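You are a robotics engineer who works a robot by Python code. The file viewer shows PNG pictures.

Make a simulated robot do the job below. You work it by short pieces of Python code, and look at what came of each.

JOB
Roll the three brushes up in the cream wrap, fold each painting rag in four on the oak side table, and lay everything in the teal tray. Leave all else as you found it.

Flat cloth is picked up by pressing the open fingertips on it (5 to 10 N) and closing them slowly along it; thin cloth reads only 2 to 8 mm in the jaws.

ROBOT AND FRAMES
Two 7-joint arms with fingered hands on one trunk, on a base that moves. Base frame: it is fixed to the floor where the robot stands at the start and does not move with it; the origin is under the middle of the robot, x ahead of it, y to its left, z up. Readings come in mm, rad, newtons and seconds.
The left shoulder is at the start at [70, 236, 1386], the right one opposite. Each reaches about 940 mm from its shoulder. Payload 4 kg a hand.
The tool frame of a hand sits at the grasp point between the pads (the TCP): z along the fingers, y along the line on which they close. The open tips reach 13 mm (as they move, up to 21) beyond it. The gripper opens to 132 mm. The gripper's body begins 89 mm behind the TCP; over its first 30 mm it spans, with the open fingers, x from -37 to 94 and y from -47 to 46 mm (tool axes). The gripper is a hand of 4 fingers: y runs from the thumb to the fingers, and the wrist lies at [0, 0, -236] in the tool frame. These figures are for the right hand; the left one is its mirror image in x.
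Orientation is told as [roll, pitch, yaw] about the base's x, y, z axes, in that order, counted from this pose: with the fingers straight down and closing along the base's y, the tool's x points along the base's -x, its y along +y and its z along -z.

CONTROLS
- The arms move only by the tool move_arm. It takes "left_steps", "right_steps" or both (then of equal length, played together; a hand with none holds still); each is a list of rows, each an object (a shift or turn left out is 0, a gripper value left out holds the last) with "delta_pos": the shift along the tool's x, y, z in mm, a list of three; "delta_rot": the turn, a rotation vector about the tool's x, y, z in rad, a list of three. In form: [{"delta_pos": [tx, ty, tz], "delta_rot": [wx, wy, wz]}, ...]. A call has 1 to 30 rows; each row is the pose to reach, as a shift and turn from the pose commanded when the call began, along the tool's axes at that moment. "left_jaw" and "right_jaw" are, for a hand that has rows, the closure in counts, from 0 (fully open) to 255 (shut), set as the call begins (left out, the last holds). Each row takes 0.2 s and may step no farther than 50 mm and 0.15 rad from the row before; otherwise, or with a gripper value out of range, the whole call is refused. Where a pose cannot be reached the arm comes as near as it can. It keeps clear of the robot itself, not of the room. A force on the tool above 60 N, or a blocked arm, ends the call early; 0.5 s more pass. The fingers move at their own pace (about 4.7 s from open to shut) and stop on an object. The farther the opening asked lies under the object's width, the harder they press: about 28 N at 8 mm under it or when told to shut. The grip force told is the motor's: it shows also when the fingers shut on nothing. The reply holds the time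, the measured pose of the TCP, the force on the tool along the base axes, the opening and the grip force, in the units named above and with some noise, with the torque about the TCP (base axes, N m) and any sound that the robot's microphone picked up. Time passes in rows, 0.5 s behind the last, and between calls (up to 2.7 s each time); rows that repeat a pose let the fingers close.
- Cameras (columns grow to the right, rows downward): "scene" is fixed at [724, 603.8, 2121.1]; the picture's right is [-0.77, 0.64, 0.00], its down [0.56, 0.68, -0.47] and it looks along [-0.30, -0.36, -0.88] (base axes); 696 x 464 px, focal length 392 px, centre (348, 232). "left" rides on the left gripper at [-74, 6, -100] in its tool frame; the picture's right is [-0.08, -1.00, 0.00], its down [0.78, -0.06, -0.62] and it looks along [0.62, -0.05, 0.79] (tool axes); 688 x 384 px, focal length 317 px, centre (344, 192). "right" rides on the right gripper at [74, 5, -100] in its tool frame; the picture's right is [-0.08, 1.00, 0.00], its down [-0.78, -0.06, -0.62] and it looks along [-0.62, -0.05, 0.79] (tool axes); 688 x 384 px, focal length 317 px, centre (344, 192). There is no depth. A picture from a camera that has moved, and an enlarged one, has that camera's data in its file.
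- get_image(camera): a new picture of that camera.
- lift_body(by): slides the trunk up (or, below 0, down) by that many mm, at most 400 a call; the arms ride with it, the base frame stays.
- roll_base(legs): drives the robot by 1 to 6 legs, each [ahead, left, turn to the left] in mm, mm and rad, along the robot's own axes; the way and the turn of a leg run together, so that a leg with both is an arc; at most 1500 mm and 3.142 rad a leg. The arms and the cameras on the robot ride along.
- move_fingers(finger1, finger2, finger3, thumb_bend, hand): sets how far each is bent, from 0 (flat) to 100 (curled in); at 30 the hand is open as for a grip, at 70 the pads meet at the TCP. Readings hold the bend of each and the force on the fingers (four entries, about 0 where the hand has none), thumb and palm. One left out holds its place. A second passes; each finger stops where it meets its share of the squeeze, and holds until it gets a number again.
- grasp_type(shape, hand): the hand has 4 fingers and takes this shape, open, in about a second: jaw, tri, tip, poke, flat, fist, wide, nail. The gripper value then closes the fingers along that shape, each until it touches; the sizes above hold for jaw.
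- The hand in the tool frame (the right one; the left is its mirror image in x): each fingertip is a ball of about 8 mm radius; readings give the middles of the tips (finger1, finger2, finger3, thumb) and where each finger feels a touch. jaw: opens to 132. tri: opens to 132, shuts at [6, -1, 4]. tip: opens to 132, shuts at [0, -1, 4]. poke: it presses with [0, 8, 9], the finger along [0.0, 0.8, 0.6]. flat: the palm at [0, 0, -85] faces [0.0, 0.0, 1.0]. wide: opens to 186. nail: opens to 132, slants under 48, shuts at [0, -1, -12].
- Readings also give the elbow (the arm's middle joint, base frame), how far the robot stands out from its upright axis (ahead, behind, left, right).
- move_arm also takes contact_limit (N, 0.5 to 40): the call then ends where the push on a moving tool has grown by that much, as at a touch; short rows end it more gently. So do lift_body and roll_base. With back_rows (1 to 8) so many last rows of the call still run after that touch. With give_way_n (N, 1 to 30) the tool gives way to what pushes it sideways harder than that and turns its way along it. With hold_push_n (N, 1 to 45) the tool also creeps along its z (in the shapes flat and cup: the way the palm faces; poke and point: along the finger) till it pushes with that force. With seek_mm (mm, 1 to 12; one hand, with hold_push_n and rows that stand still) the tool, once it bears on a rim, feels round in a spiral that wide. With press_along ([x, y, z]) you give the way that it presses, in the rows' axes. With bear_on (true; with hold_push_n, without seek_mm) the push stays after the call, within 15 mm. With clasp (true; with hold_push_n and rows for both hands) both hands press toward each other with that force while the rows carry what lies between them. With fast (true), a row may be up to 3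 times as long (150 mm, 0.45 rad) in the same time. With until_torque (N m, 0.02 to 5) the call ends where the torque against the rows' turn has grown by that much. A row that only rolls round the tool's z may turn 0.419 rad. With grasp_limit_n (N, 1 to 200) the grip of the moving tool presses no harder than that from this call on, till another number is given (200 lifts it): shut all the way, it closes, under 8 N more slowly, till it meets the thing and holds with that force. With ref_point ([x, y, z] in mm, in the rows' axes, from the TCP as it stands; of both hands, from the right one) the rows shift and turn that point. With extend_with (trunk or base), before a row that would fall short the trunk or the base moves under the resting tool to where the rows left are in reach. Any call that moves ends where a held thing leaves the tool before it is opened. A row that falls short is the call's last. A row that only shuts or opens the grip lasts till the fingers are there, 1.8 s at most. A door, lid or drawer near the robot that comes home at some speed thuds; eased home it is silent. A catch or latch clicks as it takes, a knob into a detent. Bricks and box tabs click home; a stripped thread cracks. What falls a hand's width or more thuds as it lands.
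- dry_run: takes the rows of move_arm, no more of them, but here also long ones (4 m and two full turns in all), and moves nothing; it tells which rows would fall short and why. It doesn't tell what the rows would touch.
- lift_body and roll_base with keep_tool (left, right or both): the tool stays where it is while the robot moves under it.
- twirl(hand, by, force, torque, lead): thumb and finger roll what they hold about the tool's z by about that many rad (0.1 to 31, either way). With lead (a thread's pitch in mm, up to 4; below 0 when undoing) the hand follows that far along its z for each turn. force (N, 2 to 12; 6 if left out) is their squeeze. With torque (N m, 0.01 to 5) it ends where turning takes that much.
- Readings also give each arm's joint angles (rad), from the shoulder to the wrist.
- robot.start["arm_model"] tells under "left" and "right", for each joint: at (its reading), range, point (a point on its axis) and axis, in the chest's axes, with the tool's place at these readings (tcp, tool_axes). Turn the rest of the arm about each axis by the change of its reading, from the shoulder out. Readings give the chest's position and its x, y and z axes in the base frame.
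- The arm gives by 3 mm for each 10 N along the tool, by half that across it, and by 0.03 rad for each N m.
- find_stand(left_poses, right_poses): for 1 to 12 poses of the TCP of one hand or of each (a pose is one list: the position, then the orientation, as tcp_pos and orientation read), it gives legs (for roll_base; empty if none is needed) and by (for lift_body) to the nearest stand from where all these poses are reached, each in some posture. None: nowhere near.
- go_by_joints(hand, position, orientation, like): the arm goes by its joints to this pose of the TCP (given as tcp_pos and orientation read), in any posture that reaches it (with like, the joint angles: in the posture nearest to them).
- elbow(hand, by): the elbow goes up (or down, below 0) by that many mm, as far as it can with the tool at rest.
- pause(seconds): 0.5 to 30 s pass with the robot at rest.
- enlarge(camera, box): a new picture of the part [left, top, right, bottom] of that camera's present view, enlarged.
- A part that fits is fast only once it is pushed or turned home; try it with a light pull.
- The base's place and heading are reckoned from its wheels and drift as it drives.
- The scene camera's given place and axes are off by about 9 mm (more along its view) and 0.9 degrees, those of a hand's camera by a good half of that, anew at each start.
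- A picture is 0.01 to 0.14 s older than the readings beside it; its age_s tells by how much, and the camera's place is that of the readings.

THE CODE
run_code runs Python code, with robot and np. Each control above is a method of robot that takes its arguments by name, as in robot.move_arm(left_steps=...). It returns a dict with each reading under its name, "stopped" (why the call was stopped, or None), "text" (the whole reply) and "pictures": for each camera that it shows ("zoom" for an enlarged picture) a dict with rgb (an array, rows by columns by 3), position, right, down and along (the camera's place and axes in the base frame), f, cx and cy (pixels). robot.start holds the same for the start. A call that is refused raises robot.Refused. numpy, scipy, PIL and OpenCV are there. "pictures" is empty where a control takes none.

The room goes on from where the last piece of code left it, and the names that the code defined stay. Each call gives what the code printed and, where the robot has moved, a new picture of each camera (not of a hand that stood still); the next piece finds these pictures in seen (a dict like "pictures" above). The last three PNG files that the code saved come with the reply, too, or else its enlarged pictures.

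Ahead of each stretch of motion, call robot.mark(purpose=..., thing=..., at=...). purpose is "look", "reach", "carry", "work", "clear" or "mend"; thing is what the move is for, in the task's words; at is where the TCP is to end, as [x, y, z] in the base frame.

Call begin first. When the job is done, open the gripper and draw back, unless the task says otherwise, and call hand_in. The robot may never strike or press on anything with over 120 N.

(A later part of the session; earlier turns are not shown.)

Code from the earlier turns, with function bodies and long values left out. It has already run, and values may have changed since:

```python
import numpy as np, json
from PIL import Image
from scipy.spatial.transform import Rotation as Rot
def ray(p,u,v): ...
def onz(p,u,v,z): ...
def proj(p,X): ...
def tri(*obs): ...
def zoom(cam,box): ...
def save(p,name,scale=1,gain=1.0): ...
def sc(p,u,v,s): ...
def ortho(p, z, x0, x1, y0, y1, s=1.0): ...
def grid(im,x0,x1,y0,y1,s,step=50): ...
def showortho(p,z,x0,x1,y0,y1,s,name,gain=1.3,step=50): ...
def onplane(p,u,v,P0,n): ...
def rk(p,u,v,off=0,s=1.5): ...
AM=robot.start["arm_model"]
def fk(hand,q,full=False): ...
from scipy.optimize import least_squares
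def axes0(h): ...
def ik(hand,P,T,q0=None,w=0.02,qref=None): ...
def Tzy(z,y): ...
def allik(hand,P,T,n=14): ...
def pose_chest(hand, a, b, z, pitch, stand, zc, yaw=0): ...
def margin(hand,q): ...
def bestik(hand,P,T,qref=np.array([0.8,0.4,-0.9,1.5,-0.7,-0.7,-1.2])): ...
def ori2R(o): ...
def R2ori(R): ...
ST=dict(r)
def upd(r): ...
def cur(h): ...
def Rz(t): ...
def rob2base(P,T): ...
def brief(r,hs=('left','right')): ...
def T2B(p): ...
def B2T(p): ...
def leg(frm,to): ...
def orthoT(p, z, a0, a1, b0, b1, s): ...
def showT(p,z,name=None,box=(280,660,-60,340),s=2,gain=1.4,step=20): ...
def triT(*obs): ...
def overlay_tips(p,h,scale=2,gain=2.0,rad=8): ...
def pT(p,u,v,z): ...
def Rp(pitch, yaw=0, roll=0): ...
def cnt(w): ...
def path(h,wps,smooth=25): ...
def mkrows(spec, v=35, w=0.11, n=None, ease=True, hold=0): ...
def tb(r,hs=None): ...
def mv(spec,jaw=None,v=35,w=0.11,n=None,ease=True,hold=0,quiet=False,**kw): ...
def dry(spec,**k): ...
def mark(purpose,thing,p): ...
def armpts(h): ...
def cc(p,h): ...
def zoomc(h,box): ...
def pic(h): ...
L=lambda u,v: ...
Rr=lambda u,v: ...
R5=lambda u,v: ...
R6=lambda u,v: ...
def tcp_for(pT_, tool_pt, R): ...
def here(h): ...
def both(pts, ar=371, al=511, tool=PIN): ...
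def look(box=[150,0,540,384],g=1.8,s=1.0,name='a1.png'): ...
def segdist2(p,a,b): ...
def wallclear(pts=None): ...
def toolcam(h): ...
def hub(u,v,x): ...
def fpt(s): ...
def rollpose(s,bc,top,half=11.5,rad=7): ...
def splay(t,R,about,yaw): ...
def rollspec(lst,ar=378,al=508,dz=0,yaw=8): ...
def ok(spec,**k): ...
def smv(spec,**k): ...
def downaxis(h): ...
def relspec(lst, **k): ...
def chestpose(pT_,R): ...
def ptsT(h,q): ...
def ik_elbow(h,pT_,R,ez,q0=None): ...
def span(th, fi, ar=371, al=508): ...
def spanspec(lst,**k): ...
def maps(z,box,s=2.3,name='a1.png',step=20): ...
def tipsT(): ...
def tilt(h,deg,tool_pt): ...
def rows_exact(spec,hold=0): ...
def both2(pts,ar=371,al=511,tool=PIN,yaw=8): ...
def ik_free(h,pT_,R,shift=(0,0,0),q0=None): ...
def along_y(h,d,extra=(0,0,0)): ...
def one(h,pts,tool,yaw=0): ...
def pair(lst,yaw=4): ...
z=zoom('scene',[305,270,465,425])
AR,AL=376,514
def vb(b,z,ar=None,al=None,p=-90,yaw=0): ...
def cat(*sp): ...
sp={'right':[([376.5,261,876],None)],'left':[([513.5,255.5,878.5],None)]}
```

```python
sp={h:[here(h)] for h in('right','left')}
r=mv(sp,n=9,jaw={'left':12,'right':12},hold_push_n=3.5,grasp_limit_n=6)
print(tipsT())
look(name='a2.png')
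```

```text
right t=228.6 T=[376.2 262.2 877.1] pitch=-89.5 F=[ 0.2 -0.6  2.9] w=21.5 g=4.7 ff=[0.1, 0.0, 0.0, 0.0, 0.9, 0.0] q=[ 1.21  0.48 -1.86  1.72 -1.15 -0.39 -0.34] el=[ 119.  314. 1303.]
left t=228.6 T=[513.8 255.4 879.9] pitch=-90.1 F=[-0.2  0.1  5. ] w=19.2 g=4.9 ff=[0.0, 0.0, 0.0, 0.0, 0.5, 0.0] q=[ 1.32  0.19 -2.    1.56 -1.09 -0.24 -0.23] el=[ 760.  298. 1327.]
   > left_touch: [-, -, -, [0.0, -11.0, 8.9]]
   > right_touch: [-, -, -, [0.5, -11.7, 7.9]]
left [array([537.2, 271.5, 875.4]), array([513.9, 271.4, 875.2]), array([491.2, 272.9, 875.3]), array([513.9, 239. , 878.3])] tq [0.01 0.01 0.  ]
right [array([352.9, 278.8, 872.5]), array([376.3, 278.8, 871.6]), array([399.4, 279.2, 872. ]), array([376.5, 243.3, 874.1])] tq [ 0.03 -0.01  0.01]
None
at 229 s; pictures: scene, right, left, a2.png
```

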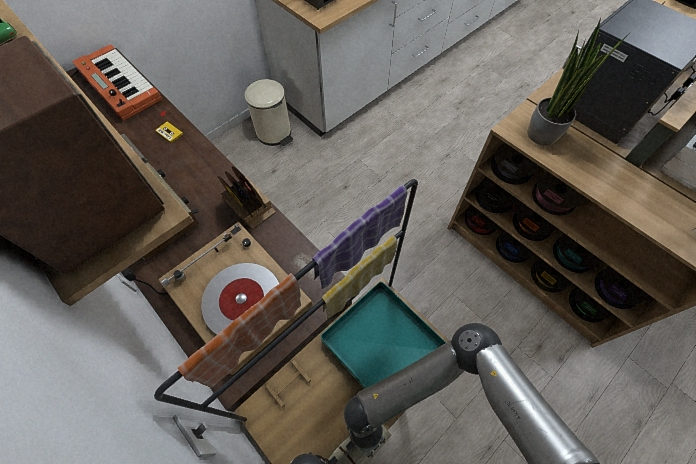

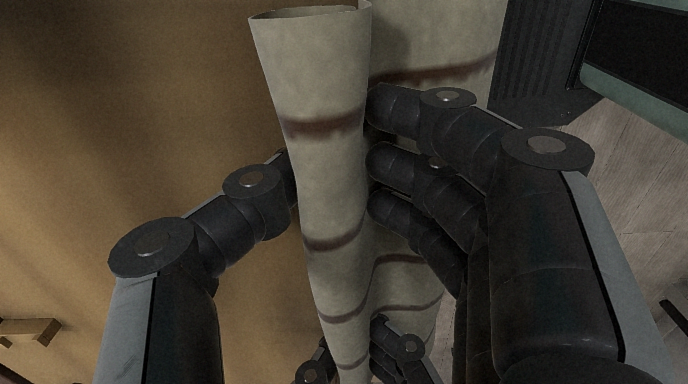

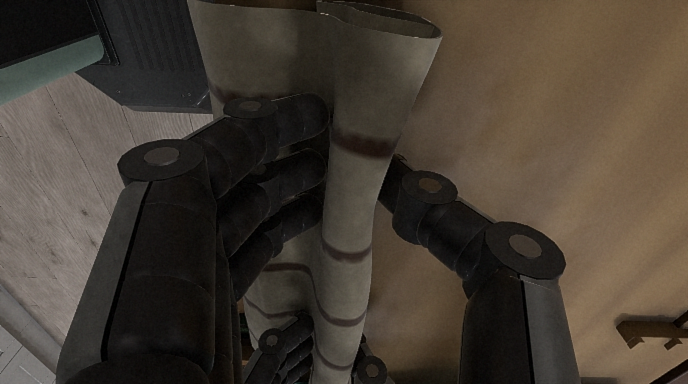

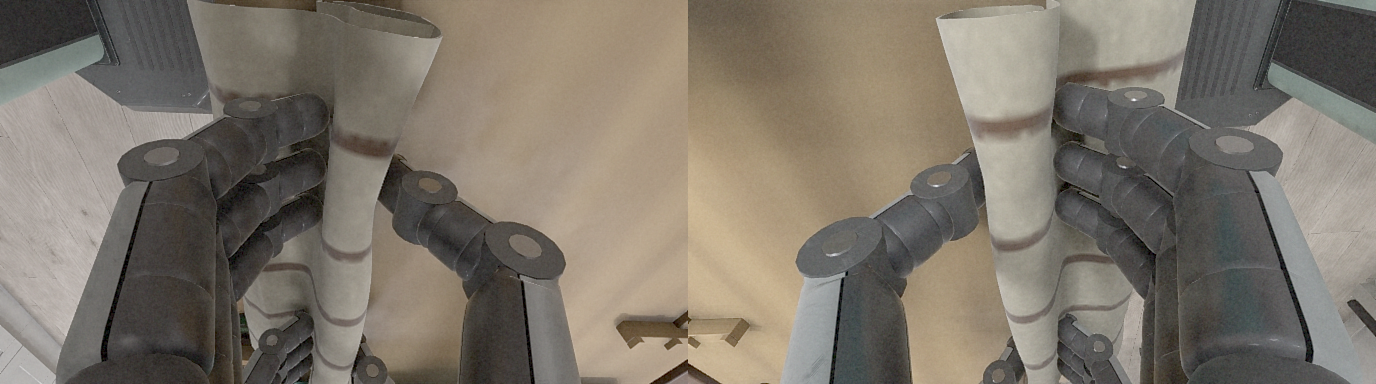

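```python
mark('carry','cream wrap with the brushes',[AR,262,965])
def sh(d,hs=('right','left'),R=None):
    return {h:[(B2T(cur(h)[0])+np.array(x,float),None) for x in d] for h in hs}
r=mv(sh([(0,0,12),(0,3,45)]),v=8)
look(name='a2.png')
```

```text
STOPPED: stopped in row 7 (right hand): the held thing left the tool; the commanded pose is now the measured one
right t=230.3 T=[376.5 264.2 913.9] pitch=-89.5 F=[ 0.2 -0.2  0.4] w=12.2 g=0.2 ff=[0.0, 0.0, 0.1, 0.0, 0.1, 0.0] q=[ 1.26  0.5  -1.82  1.81 -1.23 -0.36 -0.26] el=[ 110.  310. 1321.]
left t=230.3 T=[513.7 257.8 916.7] pitch=-90.1 F=[ 0.1  0.4 -0.1] w=13.7 g=1.2 ff=[0.0, 0.0, 0.0, 0.1, 0.1, 0.0] q=[ 1.38  0.22 -1.96  1.66 -1.16 -0.22 -0.17] el=[ 770.  293. 1347.]
   > stopped in row 7 (right hand): the held thing left the tool; the commanded pose is now the measured one
at 231 s; pictures: scene, right, left, a2.png
```

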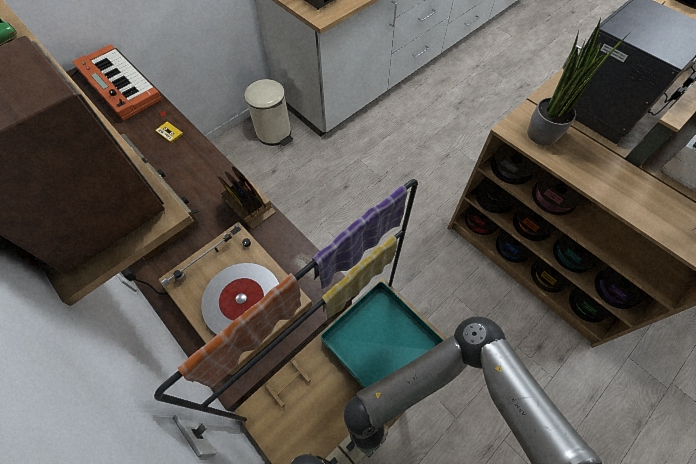

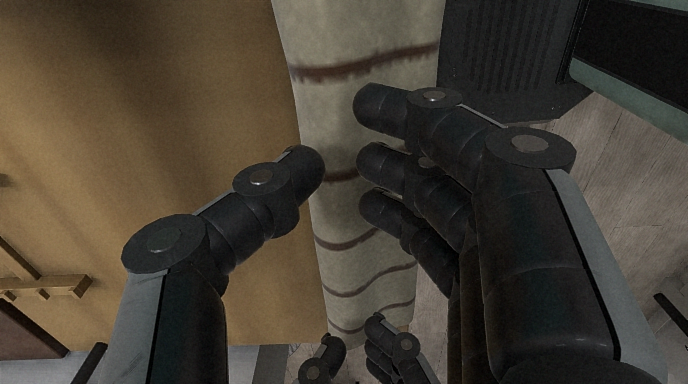

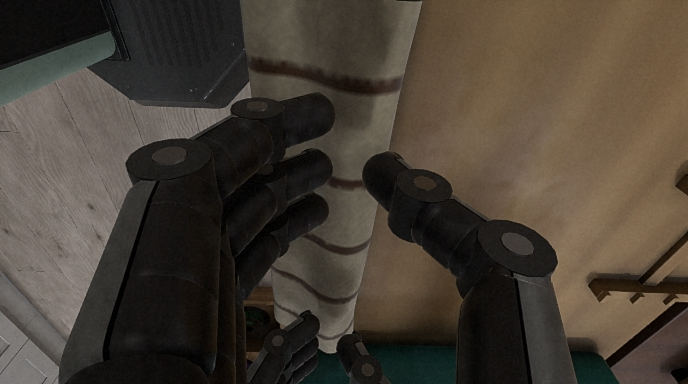

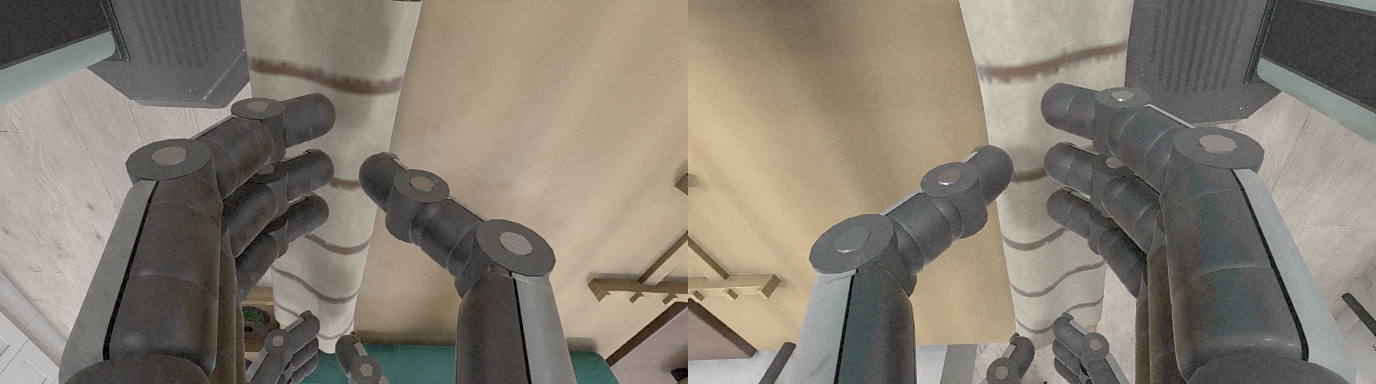

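```python
pl,pr=maps(872,(280,620,180,360),s=2.0)
a=look([230,0,470,384],name='a2.png',g=1.9,s=1.0)
a=[zoomc('left',[240,230,420,384]),zoomc('right',[270,230,450,384])]
Image.fromarray(np.hstack([np.clip(255*(p['rgb']/255.)**(1/1.9),0,255).astype(np.uint8) for p in a])).save('a3.png')
```

```text
at 231 s; pictures: a1.png, a2.png, a3.png
```

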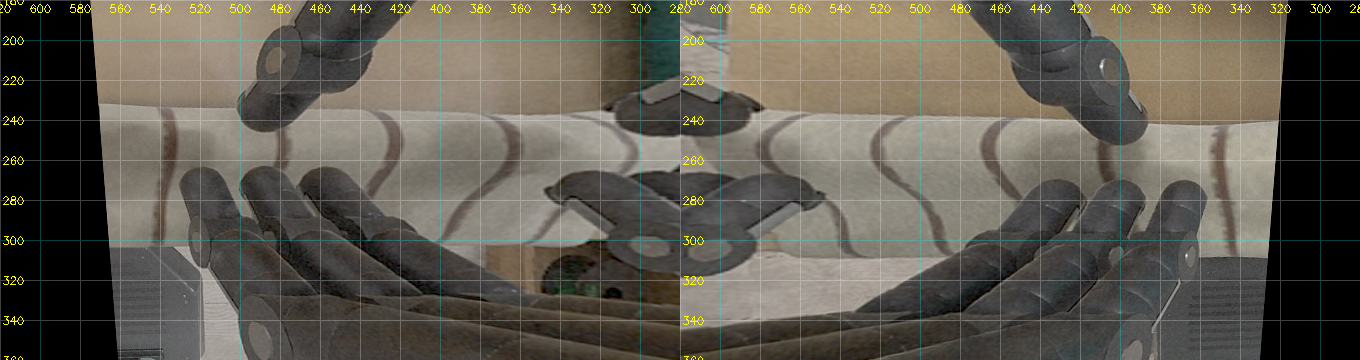

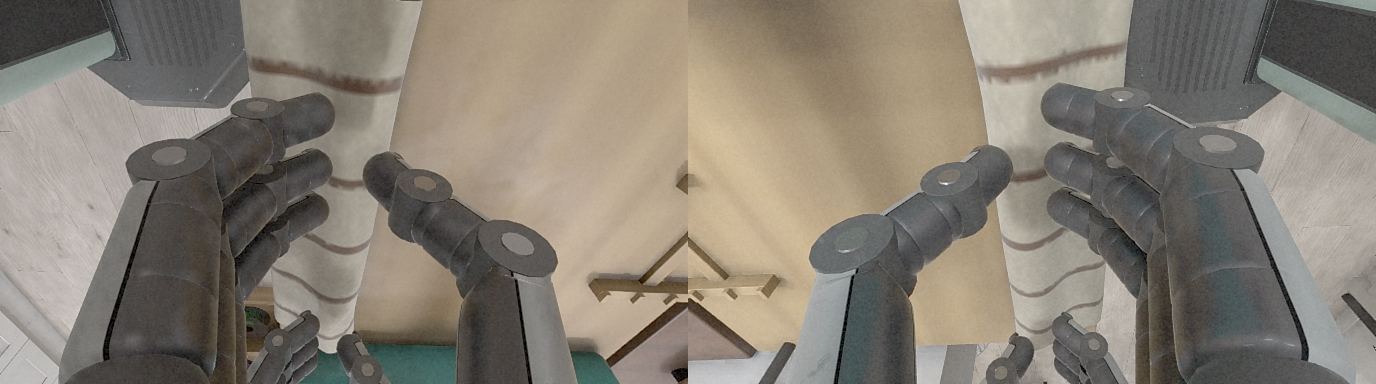

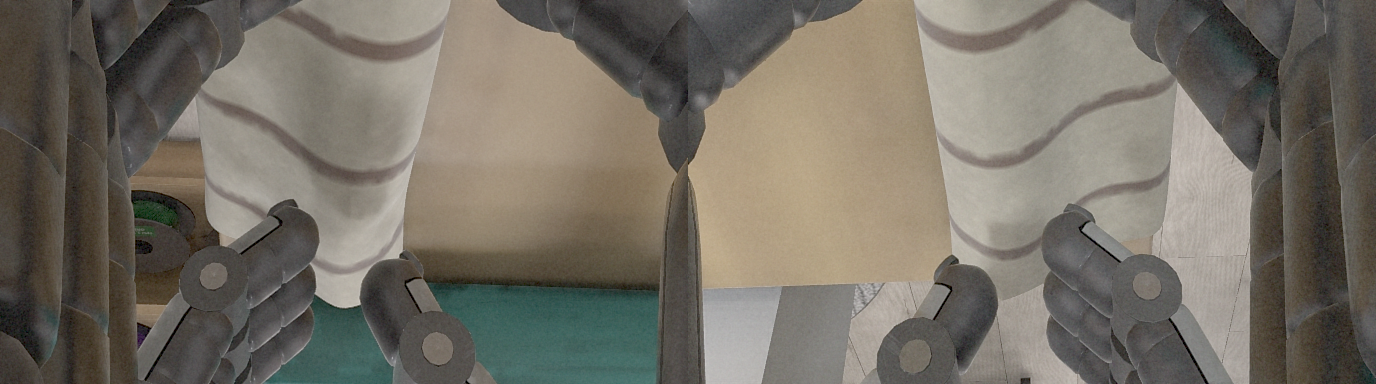

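```python
mark('mend','cream wrap with the brushes',[376,260,875])
sp={'right':[([376.3,261,903],None),([376.3,260,876],None)],'left':[([513.5,254.5,905.5],None),([513.5,253.5,878],None)]}
r=mv(sp,n=10,jaw={'left':46,'right':46},contact_limit=4)
look(name='a2.png')
```

```text
right t=233.4 T=[375.9 259.5 876. ] pitch=-89.6 F=[-0.  -0.1  0.5] w=45.5 g=0.1 ff=[0.0, 0.0, 0.0, 0.0, 0.0, 0.0] q=[ 1.2   0.48 -1.85  1.71 -1.16 -0.39 -0.35] el=[ 119.  315. 1301.]
left t=233.4 T=[513.8 253.  878. ] pitch=-90.2 F=[0.  0.1 0. ] w=45.9 g=0.0 ff=[0.1, 0.0, 0.1, 0.1, 0.0, 0.0] q=[ 1.31  0.19 -1.99  1.55 -1.1  -0.24 -0.24] el=[ 760.  298. 1324.]
at 234 s; pictures: scene, right, left, a2.png
```

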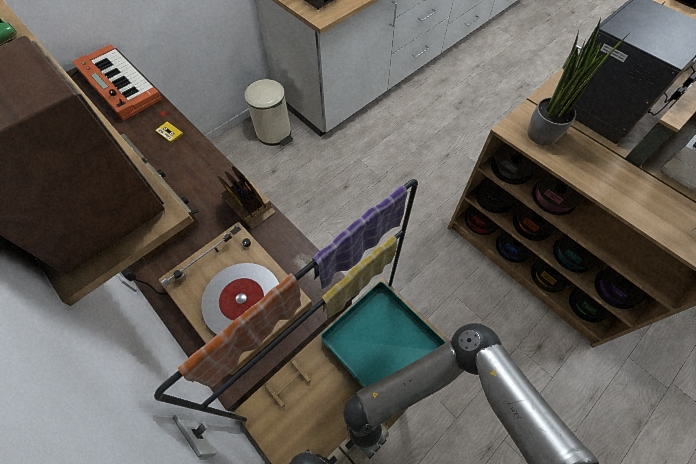

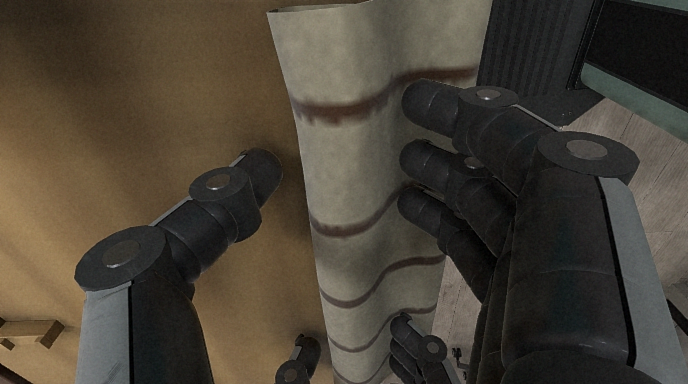

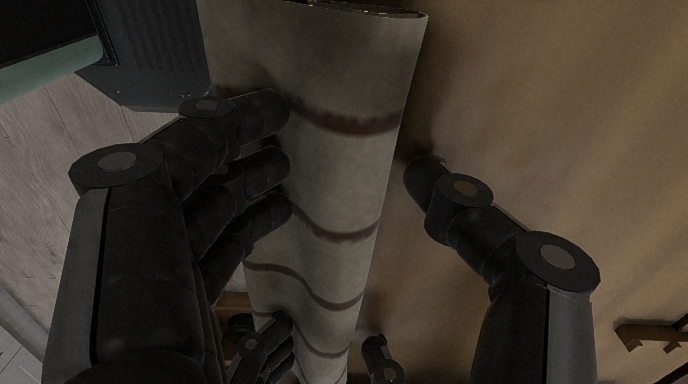

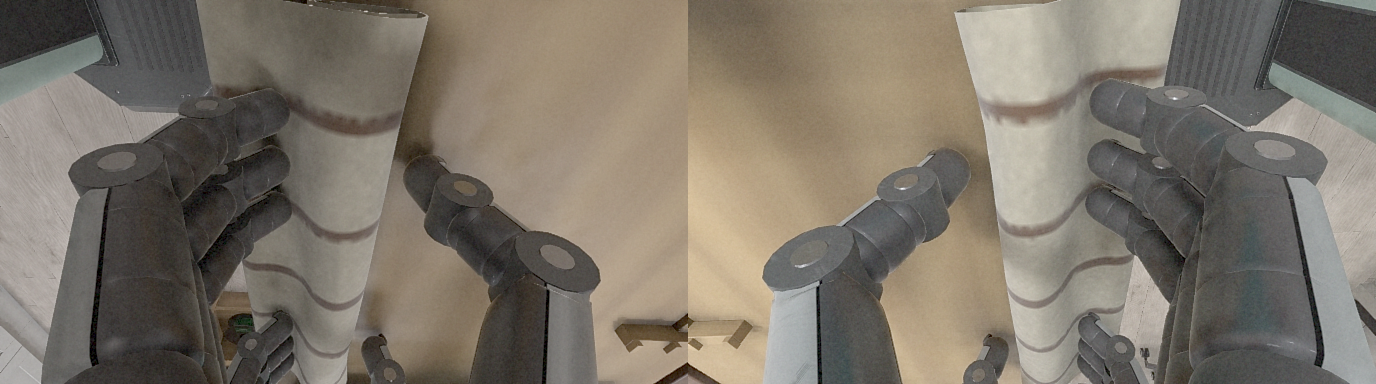

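```python
sp={h:[here(h)] for h in('right','left')}
r=mv(sp,n=12,jaw={'left':2,'right':2},hold_push_n=5,grasp_limit_n=7.5)
print(tipsT())
look(name='a2.png')
```

```text
right t=238.4 T=[376.5 260.6 878.1] pitch=-89.5 F=[-0.6  0.2  3.6] w=16.6 g=5.2 ff=[0.2, 0.2, 0.1, 0.0, 2.5, 0.0] q=[ 1.21  0.48 -1.85  1.71 -1.16 -0.39 -0.34] el=[ 119.  314. 1302.]
left t=238.4 T=[513.2 254.  877.7] pitch=-90.2 F=[0.3 1.6 5.6] w=18.1 g=4.7 ff=[0.0, 0.3, 0.1, 0.0, 1.4, 0.0] q=[ 1.31  0.19 -1.99  1.55 -1.09 -0.24 -0.25] el=[ 760.  298. 1324.]
   > left_touch: [-, [0.2, 8.7, 9.8], -, [0.2, -14.3, 6.6]]
   > right_touch: [-, -, -, [-0.5, -15.1, 9.2]]
left [array([536.8, 268.9, 872.2]), array([513.2, 269.1, 871.6]), array([490.1, 269. , 872. ]), array([513.5, 232.8, 873.8])] tq [-0.02 -0.02 -0.05]
right [array([353.9, 272.9, 873.3]), array([376.5, 274.8, 872.5]), array([400. , 274.3, 871.9]), array([376.4, 239.3, 874.7])] tq [0.02 0.01 0.02]
None
at 238 s; pictures: scene, right, left, a2.png
```

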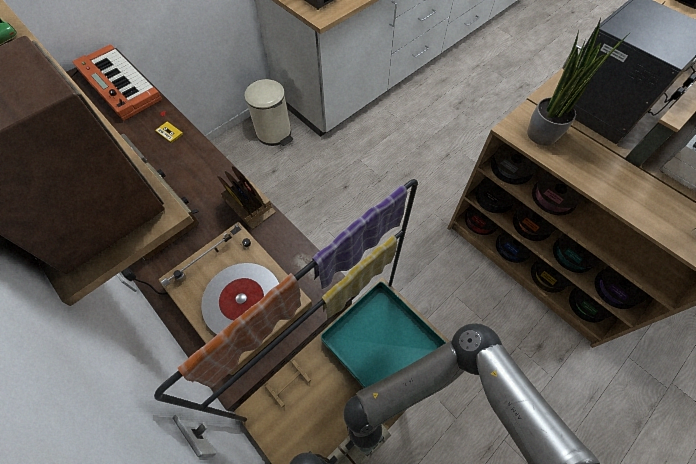

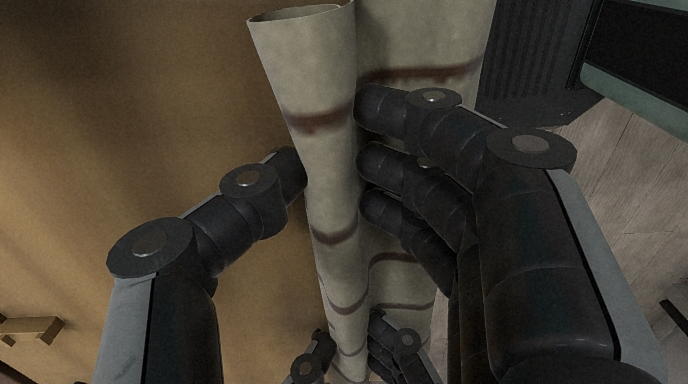

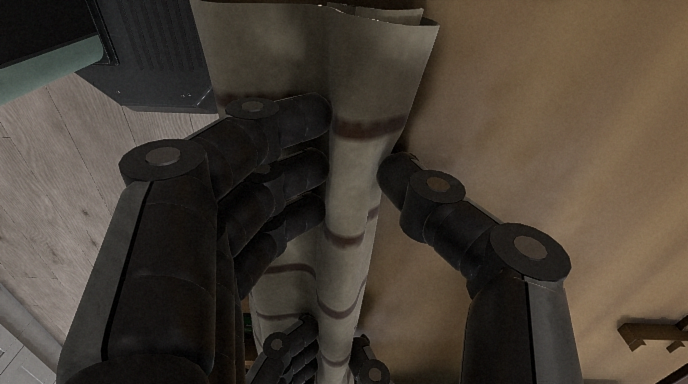

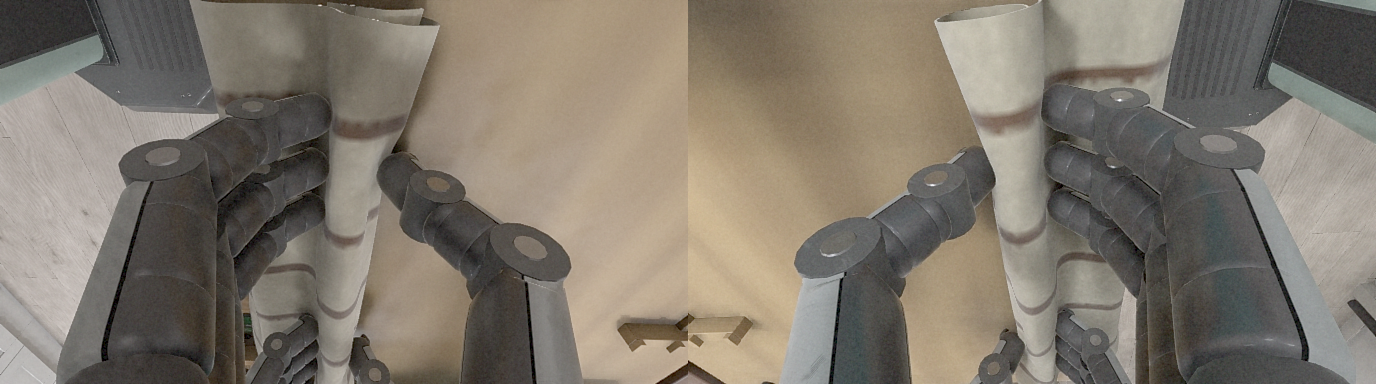

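```python
r=mv(sh([(0,0,10)]),n=10,ease=False,hold=2)
print(tipsT())
look(name='a2.png')
```

```text
right t=241.0 T=[375.8 259.5 886.3] pitch=-89.5 F=[ 0.3 -0.7  0.3] w=12.6 g=7.8 ff=[0.0, 0.1, 0.1, 0.0, 0.2, 0.0] q=[ 1.22  0.48 -1.84  1.73 -1.18 -0.38 -0.33] el=[ 117.  314. 1306.]
left t=241.0 T=[513.5 253.  886.3] pitch=-90.2 F=[-0.4  0.5 -0.1] w=12.6 g=8.0 ff=[0.0, 0.0, 0.0, 0.1, 0.0, 0.0] q=[ 1.33  0.2  -1.98  1.57 -1.11 -0.24 -0.23] el=[ 763.  297. 1329.]
left [array([536.2, 264.5, 881.9]), array([513.6, 265.1, 880.5]), array([491.2, 264.1, 881.2]), array([512.9, 235.2, 883.3])] tq [-0.04  0.05 -0.04]
right [array([352.9, 271.7, 882.4]), array([375.6, 271.7, 881. ]), array([398.8, 270.8, 881.6]), array([375.6, 242.8, 882.6])] tq [ 0.08 -0.02  0.01]
None
at 241 s; pictures: scene, right, left, a2.png
```

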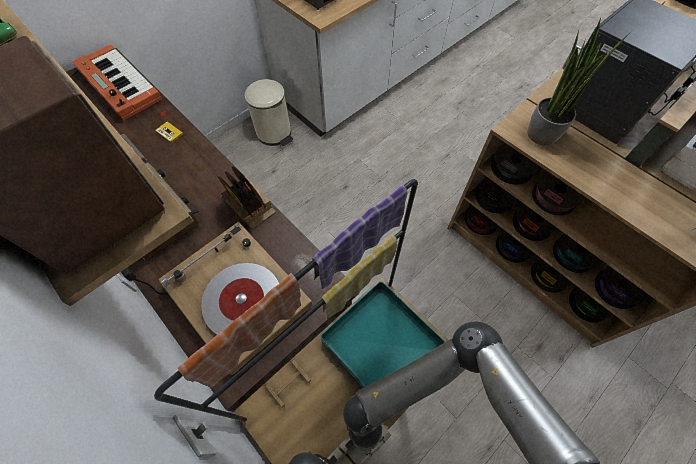

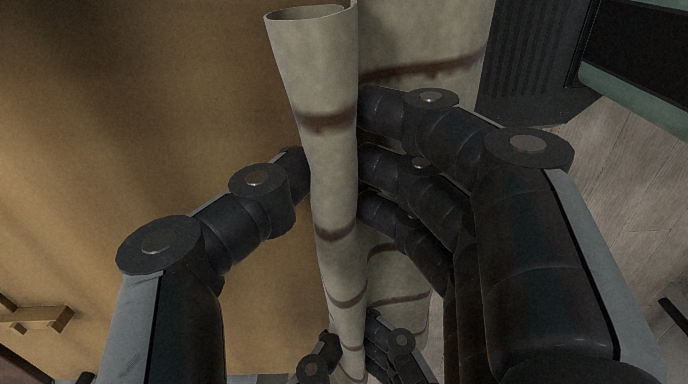

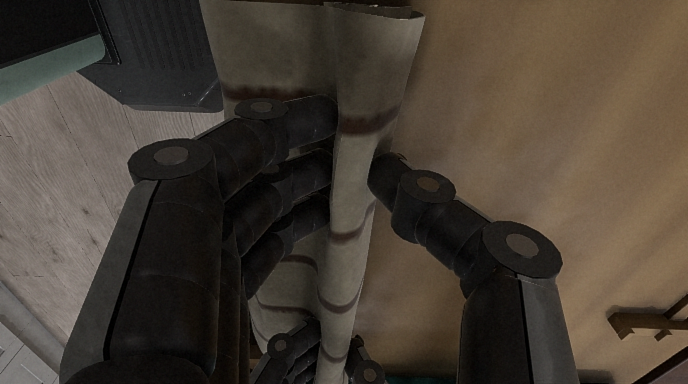

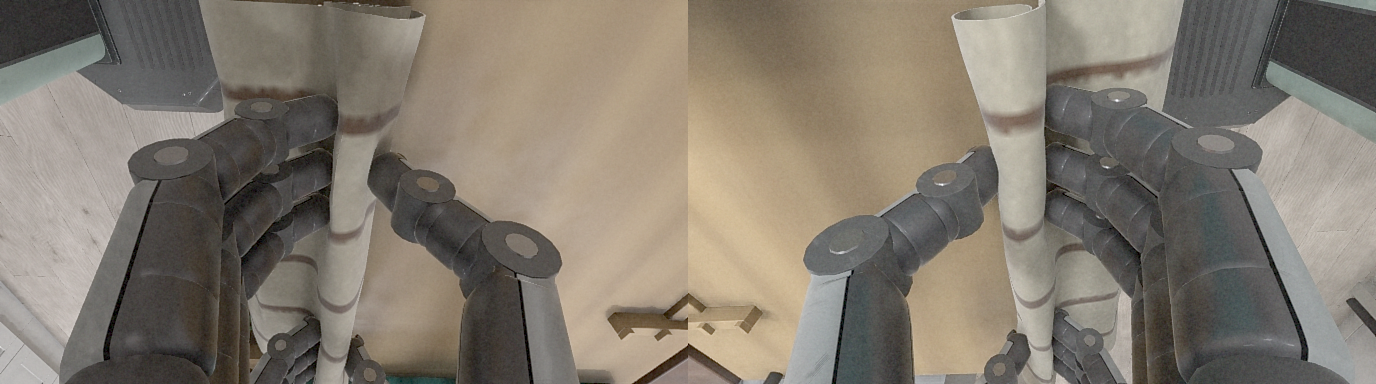

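```python
mark('carry','cream wrap with the brushes',[376,250,965])
r=mv(sh([(0,0,10),(0,-2,40)]),v=6)
print(tipsT())
look(name='a2.png')
```

```text
right t=243.6 T=[376.2 257.9 926.6] pitch=-89.5 F=[-1.6 -0.4  0.3] w=12.6 g=7.5 ff=[0.0, 0.1, 0.1, 0.1, 0.2, 0.0] q=[ 1.28  0.51 -1.8   1.82 -1.26 -0.35 -0.25] el=[ 110.  309. 1327.]
left t=243.6 T=[513.9 251.6 926.6] pitch=-90.2 F=[ 1.7  0.2 -0.6] w=12.9 g=7.4 ff=[0.0, 0.0, 0.0, 0.0, 0.1, 0.1] q=[ 1.39  0.22 -1.93  1.66 -1.18 -0.21 -0.18] el=[ 771.  292. 1352.]
left [array([536.5, 263.1, 922.2]), array([514. , 263.7, 920.8]), array([491.6, 263.7, 920.8]), array([513.2, 233.7, 923.6])] tq [-0.03  0.04 -0.04]
right [array([353.3, 270.1, 922.7]), array([376.2, 269.6, 921.3]), array([399.3, 269.2, 921.9]), array([376. , 241.2, 922.9])] tq [ 0.06 -0.02  0.01]
None
at 244 s; pictures: scene, right, left, a2.png
```

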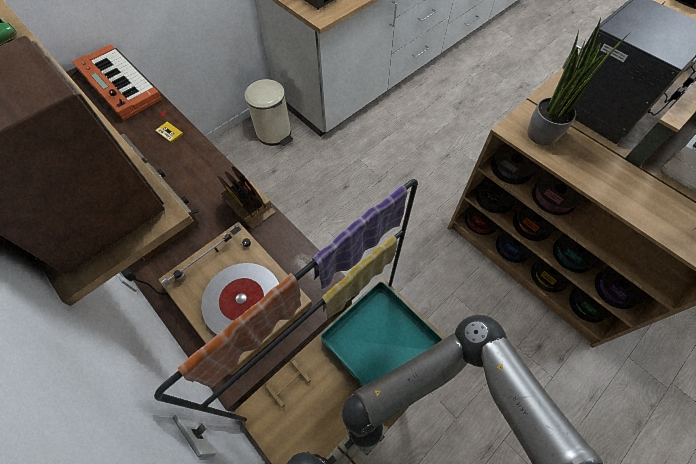

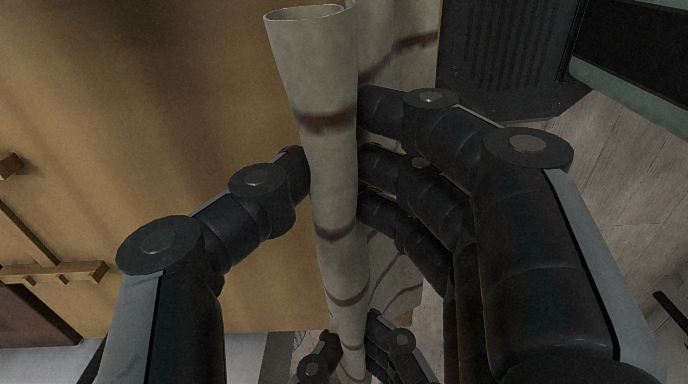

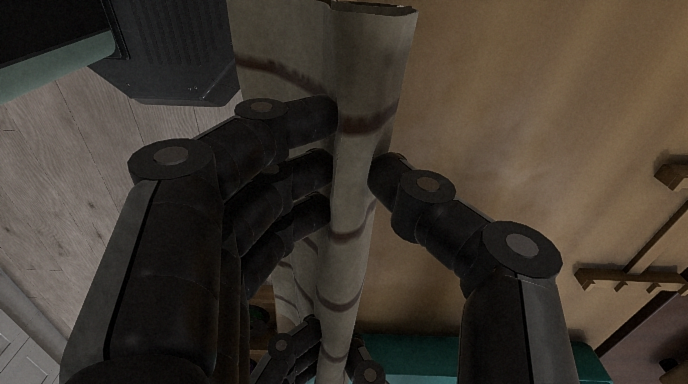

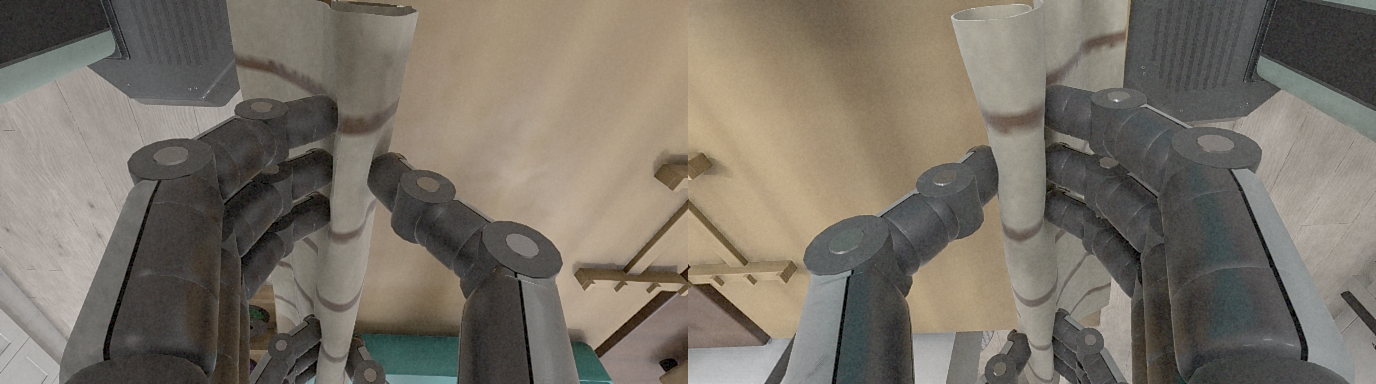

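```python
for h in('right','left'):
    print(h,np.round(AM[h]['range'],2).tolist())
print(np.round(AM['right']['at'],2)); print(np.round(AM['right']['point']).tolist()); print(np.round(AM['right']['axis'],2).tolist()); print(AM['right']['tcp'],AM['right'].get('slides'))
print(B2T([748.3,1038.8,0]),B2T(ST['chest position']))
def margin(h,q):
    lo,hi=np.array(AM[h]['range']).T; return np.minimum(q-lo,hi-q)
def ikm(h,a,b,z,p,stand,zc,yaw=0,seeds=None):
    P,T=pose_chest(h,a,b,z,p,stand,zc,yaw); best=None
    lo,hi=np.array(AM[h]['range']).T
    for q0 in seeds or [np.array([0.6,0.4,-0.9,1.5,-0.7,-0.7,-0.5]),np.array([1.2,0.4,-2.0,1.8,-1.2,-0.8,-0.2]),np.array([0.3,0.3,-1.2,1.8,-1.5,-0.8,0.0])]:
        q,e,er=bestik(h,P,T,np.clip(q0,lo+.01,hi-.01))
        m=margin(h,q).min()-e/10-er*10
        if best is None or m>best[0]: best=(m,q,e,er)
    return best
for stand,zc in [((305,700),1420),((305,780),1420),((305,780),1320),((305,850),1320),((305,850),1420)]:
    print('---',stand,zc)
    for nm,h,a,b,z,p in [('yel','right',68,25,1150,25),('yel','left',242,25,1150,25),('pur','right',68,25,1370,25),('pur','left',242,25,1370,25),('lay','right',368,160,1000,-50),('lay','left',542,160,1000,-50),('end','right',368,290,880,-55),('end','left',542,290,880,-55)]:
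        m,q,e,er=ikm(h,a,b,z,p,stand,zc); el=fk(h,q,True)[2][3]
        print(nm,h,round(m,2),np.round(q,2),round(e,1),round(er,3),'el',np.round([stand[0]+el[1],stand[1]-el[0],zc+el[2]]))
```

```text
right [[-1.15, 2.97], [-0.4, 2.57], [-2.57, 2.57], [0.03, 2.51], [-1.47, 1.47], [-2.01, 2.01], [-3.0, 3.0]]
left [[-1.15, 2.97], [-0.4, 2.57], [-2.57, 2.57], [0.03, 2.51], [-1.47, 1.47], [-2.01, 2.01], [-3.0, 3.0]]
[ 2.79  0.09 -2.04  1.23  0.94  2.01 -2.75]
[[67.0, -164.0, 0.0], [67.0, -238.0, 0.0], [102.0, -247.0, 98.0], [198.0, -241.0, 323.0], [354.0, -27.0, 420.0], [326.0, 38.0, 454.0], [326.0, 38.0, 398.0]]
[[0.0, -1.0, -0.0], [0.94, 0.0, -0.34], [0.34, -0.09, 0.94], [-0.83, 0.45, 0.34], [0.17, -0.39, 0.91], [-0.92, -0.39, 0.0], [-0.0, -0.0, -1.0]]
[325.6, 37.9, 217.2] [False, False, False, False, False, False, False]
[473.97 693.96   0.  ] [ 476.21  686.67 1424.8 ]
--- (305, 700) 1420
yel right 0.43 [ 0.33  0.55 -0.98  1.48  1.04  0.13 -2.51] 0.0 0.0 el [ -91.  514. 1133.]
yel left 0.08 [ 1.32 -0.3  -2.41  1.03 -1.02 -1.87  0.25] 0.1 0.001 el [ 416.  324. 1318.]
pur right 0.37 [ 0.75  0.86 -1.2   1.99  1.07 -0.43 -2.63] 0.0 0.0 el [-176.  455. 1245.]
pur left 0.19 [ 1.85 -0.02 -2.19  1.67 -0.51 -1.81 -0.45] 0.1 0.0 el [ 505.  295. 1498.]
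lay right 0.4 [ 0.68  0.12 -1.1   1.66 -1.07 -1.52 -0.97] 0.0 0.0 el [  54.  402. 1159.]
lay left 0.42 [ 0.64  1.02 -1.09  2.1  -0.69 -1.   -1.22] 0.0 0.0 el [ 820.  498. 1266.]
end right 0.54 [ 0.69  0.17 -1.57  1.67 -0.91 -1.47 -0.67] 0.0 0.0 el [  42.  412. 1152.]
end left 0.41 [ 0.46  1.08 -1.53  2.1   0.21 -1.01 -1.77] 0.0 0.0 el [ 830.  547. 1250.]
--- (305, 780) 1420
yel right 0.4 [ 0.59  0.45 -1.15  1.12  1.07  0.08 -2.29] 0.0 0.0 el [ -57.  521. 1157.]
yel left 0.02 [ 0.93 -0.3  -2.41  0.26  1.09 -1.   -1.64] 0.4 0.004 el [ 417.  465. 1208.]
pur right 0.44 [ 0.7   0.67 -0.92  1.72  0.78 -0.31 -2.56] 0.0 0.0 el [-128.  513. 1212.]
pur left 0.22 [ 1.86 -0.15 -2.33  1.36 -0.64 -1.57 -0.19] 0.1 0.001 el [ 462.  382. 1498.]
lay right 0.46 [ 0.97  0.11 -1.3   1.41 -1.01 -1.22 -0.87] 0.0 0.0 el [  60.  420. 1231.]
lay left 0.67 [ 0.78  0.89 -1.11  1.84 -0.74 -0.89 -1.27] 0.0 0.0 el [ 792.  535. 1261.]
end right 0.55 [ 0.82  0.15 -1.57  1.52 -0.81 -1.28 -0.78] 0.0 0.0 el [  47.  459. 1183.]
end left 0.57 [ 0.59  0.99 -1.41  1.94 -0.2  -0.94 -1.5 ] 0.0 0.0 el [ 812.  588. 1245.]
--- (305, 780) 1320
yel right 0.52 [ 0.6   0.58 -1.02  1.48  0.92 -0.08 -2.48] 0.0 0.0 el [-100.  528. 1077.]
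yel left 0.02 [ 1.62 -0.28 -2.51  1.13 -0.57 -1.61 -0.11] 0.2 0.001 el [ 426.  383. 1311.]
pur right 0.54 [ 0.97  0.78 -1.06  1.81  0.74 -0.55 -2.46] 0.0 0.0 el [-156.  484. 1181.]
pur left 0.35 [ 2.03 -0.05 -2.21  1.46 -0.52 -1.47 -0.42] 0.0 0.0 el [ 497.  395. 1457.]
lay right 0.38 [ 0.66 -0.02 -0.76  1.62 -0.78 -1.62 -1.6 ] 0.0 0.0 el [  96.  481. 1062.]
lay left 0.52 [ 1.57  0.93 -1.8   1.99 -0.94 -0.68 -0.69] 0.0 0.0 el [ 798.  481. 1314.]
end right 0.38 [ 0.49  0.11 -1.01  1.75 -0.95 -1.62 -1.18] 0.0 0.0 el [  57.  533. 1022.]
end left 0.35 [ 0.5   1.02 -0.98  2.16 -0.84 -1.03 -1.13] 0.0 0.0 el [ 822.  600. 1152.]
--- (305, 850) 1320
yel right 0.52 [ 0.83  0.48 -1.22  1.12  0.94 -0.1  -2.24] 0.0 0.0 el [ -67.  538. 1112.]
yel left 0.13 [ 1.16 -0.24 -2.24  0.41  0.94 -0.92 -1.63] 0.2 0.001 el [ 432.  487. 1171.]
pur right 0.72 [ 1.26  0.72 -1.39  1.5   0.74 -0.54 -2.18] 0.0 0.0 el [-137.  513. 1239.]
pur left 0.39 [ 1.75 -0.   -2.18  1.12  0.6  -1.21 -1.52] 0.0 0.0 el [ 512.  439. 1367.]
lay right 0.39 [ 0.97 -0.01 -0.89  1.28 -1.07 -1.33 -1.21] 0.0 0.0 el [  94.  486. 1140.]
lay left 0.62 [ 1.59  0.81 -1.83  1.73 -0.85 -0.55 -0.8 ] 0.0 0.0 el [ 769.  522. 1320.]
end right 0.4 [ 0.7   0.09 -1.05  1.53 -1.07 -1.43 -1.03] 0.0 0.0 el [  64.  545. 1065.]
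end left 0.55 [ 0.69  0.93 -1.07  1.96 -0.87 -0.92 -1.14] 0.0 0.0 el [ 802.  625. 1156.]
--- (305, 850) 1420
yel right 0.4 [ 0.79  0.24 -1.27  0.6   1.07  0.11 -2.01] 0.0 0.0 el [  13.  532. 1184.]
yel left -1.69 [ 1.02 -0.34 -2.57  0.15  0.54 -1.01 -1.08] 10.1 0.068 el [ 407.  522. 1231.]
pur right 0.65 [ 0.93  0.6  -1.13  1.41  0.79 -0.29 -2.35] 0.0 0.0 el [-106.  533. 1251.]
pur left 0.33 [ 1.42 -0.07 -2.08  0.87  1.   -1.   -1.91] 0.0 0.0 el [ 487.  445. 1355.]
lay right 0.45 [ 1.09  0.05 -1.37  1.15 -0.83 -1.02 -1.04] 0.0 0.0 el [  80.  472. 1264.]
lay left 0.76 [ 0.97  0.79 -1.26  1.59 -0.7  -0.76 -1.29] 0.0 0.0 el [ 764.  557. 1280.]
end right 0.51 [ 0.9   0.11 -1.57  1.33 -0.71 -1.12 -0.91] 0.0 0.0 el [  60.  510. 1204.]
end left 0.76 [ 0.69  0.89 -1.35  1.75 -0.38 -0.85 -1.42] 0.0 0.0 el [ 788.  623. 1237.]
at 244 s; pictures: none, as the robot has not moved
```

```python
s=robot.get_image(camera='scene')['pictures']['scene']
for u,v in[(897,457),(1186,692)]: print(pT(s,u/2,v/2,-36))
for z in (700,800,900): print(z,pT(s,984/2,260/2,z))
for stand,zc in [((155,760),1420),((155,760),1340),((155,820),1340),((155,760),1260)]:
    print('---',stand,zc)
    for nm,h,a,b,z,p in [('yel','right',68,25,1150,25),('yel0','right',68,150,1200,0),('yel-25','right',68,220,1200,-25),('pur','right',68,25,1370,25),('hang','right',68,290,1140,-45),('lay','right',68,160,1000,-50),('end','right',68,290,880,-55),('tray','right',86,250,880,-90)]:
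        m,q,e,er=ikm(h,a,b,z,p,stand,zc); el=fk(h,q,True)[2][3]
        print(nm,h,round(m,2),np.round(q,2),round(e,1),round(er,3),'el',np.round([stand[0]+el[1],stand[1]-el[0],zc+el[2]]))
```

```text
[-818.7 -201.9  -36. ]
[-856.3  797.7  -36. ]
700 [-949.9 -263.4  700. ]
800 [-852.5 -226.5  800. ]
900 [-755.1 -189.7  900. ]
--- (155, 760) 1420
yel right 0.4 [ 0.53  0.15 -1.07  1.1   1.07  0.14 -2.58] 0.0 0.0 el [-107.  504. 1128.]
yel0 right 0.22 [ 1.65  0.37 -2.2   2.07 -0.78 -1.78 -0.22] 0.1 0.001 el [-185.  360. 1429.]
yel-25 right 0.15 [ 0.55  0.46 -0.75  2.35 -1.07 -1.69 -1.23] 0.1 0.0 el [-218.  506. 1159.]
pur right 0.24 [ 0.94  0.41 -1.35  1.64  1.16 -0.49 -2.75] 0.1 0.001 el [-193.  421. 1232.]
hang right 0.07 [ 2.17 -0.04 -2.3   2.42 -1.19 -0.65  0.83] 0.1 0.001 el [ -45.  397. 1600.]
lay right 0.52 [ 1.43  0.44 -1.93  1.79 -0.95 -0.88 -0.38] 0.0 0.0 el [-205.  372. 1364.]
end right 0.64 [ 0.89  0.58 -1.73  1.88 -0.56 -1.21 -0.9 ] 0.0 0.0 el [-247.  458. 1223.]
tray right 0.4 [ 1.35  0.23 -1.99  1.35 -1.07 -0.11 -0.43] 0.0 0.0 el [-134.  360. 1332.]
--- (155, 760) 1340
yel right 0.34 [ 0.65  0.28 -1.2   1.36  1.11 -0.11 -2.66] 0.0 0.0 el [-151.  477. 1075.]
yel0 right 0.3 [ 1.71  0.53 -2.    2.21 -0.7  -1.7  -0.5 ] 0.1 0.0 el [-232.  380. 1370.]
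yel-25 right 0.07 [ 2.48 -0.08 -2.32  2.42 -1.22 -0.68  0.88] 0.2 0.001 el [ -32.  466. 1600.]
pur right 0.26 [ 1.16  0.46 -1.44  1.72  1.17 -0.7  -2.73] 0.1 0.001 el [-208.  393. 1215.]
hang right 0.0 [ 2.43  0.08 -2.19  2.49 -1.1  -0.42  0.71] 0.1 0.001 el [ -85.  454. 1594.]
lay right 0.4 [ 1.73  0.39 -2.05  1.92 -1.07 -0.69 -0.1 ] 0.0 0.0 el [-187.  363. 1378.]
end right 0.4 [ 0.39  0.52 -0.92  2.05 -1.07 -1.43 -1.07] 0.0 0.0 el [-232.  555. 1057.]
tray right 0.4 [ 1.58  0.25 -2.08  1.55 -1.07  0.02 -0.27] 0.0 0.0 el [-141.  350. 1329.]
--- (155, 820) 1340
yel right 0.4 [ 0.78  0.19 -1.25  1.07  1.07 -0.12 -2.47] 0.0 0.0 el [-120.  501. 1102.]
yel0 right 0.46 [ 1.83  0.38 -2.11  2.   -0.97 -1.53 -0.1 ] 0.0 0.0 el [-187.  428. 1409.]
yel-25 right 0.27 [ 2.32  0.15 -2.27  2.23 -1.18 -0.76  0.5 ] 0.1 0.001 el [-110.  485. 1561.]
pur right 0.47 [ 1.18  0.4  -1.39  1.49  0.99 -0.63 -2.53] 0.0 0.0 el [-188.  443. 1220.]
hang right 0.19 [ 2.3   0.23 -2.19  2.31 -1.11 -0.45  0.42] 0.1 0.0 el [-137.  486. 1557.]
lay right 0.4 [ 1.54  0.44 -1.8   1.7  -1.07 -0.71 -0.43] 0.0 0.0 el [-203.  427. 1323.]
end right 0.43 [ 1.34  0.44 -1.93  1.89 -1.04 -0.94 -0.25] 0.0 0.0 el [-205.  438. 1255.]
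tray right 0.4 [ 1.56  0.17 -2.09  1.28 -1.07  0.14 -0.42] 0.0 0.0 el [-113.  406. 1323.]
--- (155, 760) 1260
yel right 0.27 [ 0.81  0.37 -1.3   1.54  1.15 -0.33 -2.72] 0.1 0.001 el [-179.  445. 1035.]
yel0 right 0.24 [ 1.33  0.62 -1.29  2.26 -1.07 -1.66 -0.73] 0.1 0.0 el [-258.  399. 1196.]
yel-25 right 0.08 [ 2.65  0.14 -2.19  2.42 -1.16 -0.49  0.62] 0.1 0.0 el [-105.  514. 1558.]
pur right 0.26 [ 1.9   0.44 -2.19  1.74  1.18 -1.2  -2.15] 0.1 0.001 el [-208.  380. 1348.]
hang right 0.01 [ 2.6   0.25 -2.06  2.48 -1.11 -0.17  0.56] 0.1 0.001 el [-144.  506. 1548.]
lay right 0.39 [ 2.01  0.35 -2.12  2.   -1.07 -0.48  0.03] 0.0 0.0 el [-175.  382. 1387.]
end right 0.29 [ 1.81  0.18 -2.25  2.21 -1.16 -0.73  0.44] 0.1 0.0 el [-121.  352. 1322.]
tray right 0.4 [ 1.79  0.26 -2.11  1.68 -1.07  0.17 -0.17] 0.0 0.0 el [-146.  356. 1321.]
at 244 s; pictures: none, as the robot has not moved
```

```python
def follow(h,wps,stand,zc,q0,n=6,show=False,yaw=0):
    lo,hi=np.array(AM[h]['range']).T; q=q0.copy(); worst=9; out=[]
    for i in range(1,len(wps)):
        for t in np.linspace(0,1,n+1)[1:]:
            w=np.array(wps[i-1])*(1-t)+np.array(wps[i])*t
            P,T=pose_chest(h,*w[:4],stand,zc,w[4] if len(w)>4 else yaw); qp=q.copy()
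            def f(q):
                p,R=fk(h,q); m=np.minimum(q-lo,hi-q)
                return np.r_[(p-P)/5,Rot.from_matrix(R@T.T).as_rotvec()*40,0.25*(q-qp),0.6*np.maximum(0,0.35-m)]
            q=least_squares(f,np.clip(q,lo+1e-3,hi-1e-3),bounds=(lo,hi),max_nfev=30).x
            p,R=fk(h,q); e=np.linalg.norm(p-P)+100*np.linalg.norm(Rot.from_matrix(R@T.T).as_rotvec())
            m=margin(h,q).min()-e/10; worst=min(worst,m)
        el=fk(h,q,True)[2][3]; out.append(round(m,2))
        if show: print(wps[i],round(m,2),np.round(q,2),'el',np.round([stand[0]+el[1],stand[1]-el[0],zc+el[2]]))
    return round(worst,2),out
q0=np.array(ST['right_joint angles'])
for zr in (1150,1370):
  for bb in (780,830,880):
    for zc in (1420,1340):
        w=[(68,250,930,-90),(68,200,zr-130,-30),(68,90,zr-50,20),(68,25,zr,25),(68,130,zr+30,0),(68,240,1170,-25),(68,260,1125,-30),(68,135,1000,-45),(68,270,880,-55)]
        qs=ikm('right',*w[0],(155,bb),zc,seeds=[q0])[1]
        print(zr,bb,zc,follow('right',w,(155,bb),zc,qs))
```

```text
1150 780 1420 (np.float64(-2.02), [np.float64(0.32), np.float64(0.05), np.float64(-2.02), np.float64(0.3), np.float64(0.19), np.float64(0.21), np.float64(0.77), np.float64(0.73)])
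1150 780 1340 (np.float64(-0.84), [np.float64(0.16), np.float64(0.07), np.float64(-0.01), np.float64(0.35), np.float64(0.09), np.float64(0.09), np.float64(0.61), np.float64(0.53)])
1150 830 1420 (np.float64(-4.14), [np.float64(0.27), np.float64(-2.4), np.float64(-4.14), np.float64(0.11), np.float64(0.34), np.float64(0.36), np.float64(0.8), np.float64(0.85)])
1150 830 1340 (np.float64(-2.72), [np.float64(0.34), np.float64(-0.02), np.float64(-2.72), np.float64(0.23), np.float64(0.26), np.float64(0.25), np.float64(0.61), np.float64(0.61)])
1150 880 1420 (np.float64(-11.47), [np.float64(0.28), np.float64(0.28), np.float64(-0.54), np.float64(-9.9), np.float64(0.34), np.float64(0.36), np.float64(0.37), np.float64(0.4)])
1150 880 1340 (np.float64(-3.04), [np.float64(0.32), np.float64(-2.6), np.float64(0.23), np.float64(0.49), np.float64(0.38), np.float64(0.37), np.float64(0.43), np.float64(0.49)])
1370 780 1420 (np.float64(-1.8), [np.float64(0.26), np.float64(0.17), np.float64(0.09), np.float64(0.33), np.float64(0.2), np.float64(0.23), np.float64(0.74), np.float64(0.74)])
1370 780 1340 (np.float64(-1.44), [np.float64(0.24), np.float64(0.28), np.float64(0.05), np.float64(0.26), np.float64(0.12), np.float64(0.11), np.float64(0.34), np.float64(0.34)])
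1370 830 1420 (np.float64(-1.21), [np.float64(0.3), np.float64(0.13), np.float64(-1.21), np.float64(0.41), np.float64(0.16), np.float64(0.17), np.float64(0.34), np.float64(0.34)])
1370 830 1340 (np.float64(-0.71), [np.float64(0.32), np.float64(0.13), np.float64(-0.71), np.float64(0.41), np.float64(0.26), np.float64(0.25), np.float64(0.61), np.float64(0.61)])
1370 880 1420 (np.float64(-1.5), [np.float64(0.39), np.float64(-0.9), np.float64(0.31), np.float64(0.65), np.float64(0.45), np.float64(0.46), np.float64(0.73), np.float64(0.82)])
1370 880 1340 (np.float64(-0.57), [np.float64(0.38), np.float64(-0.43), np.float64(0.35), np.float64(0.67), np.float64(0.39), np.float64(0.37), np.float64(0.67), np.float64(0.72)])
at 244 s; pictures: none, as the robot has not moved
```

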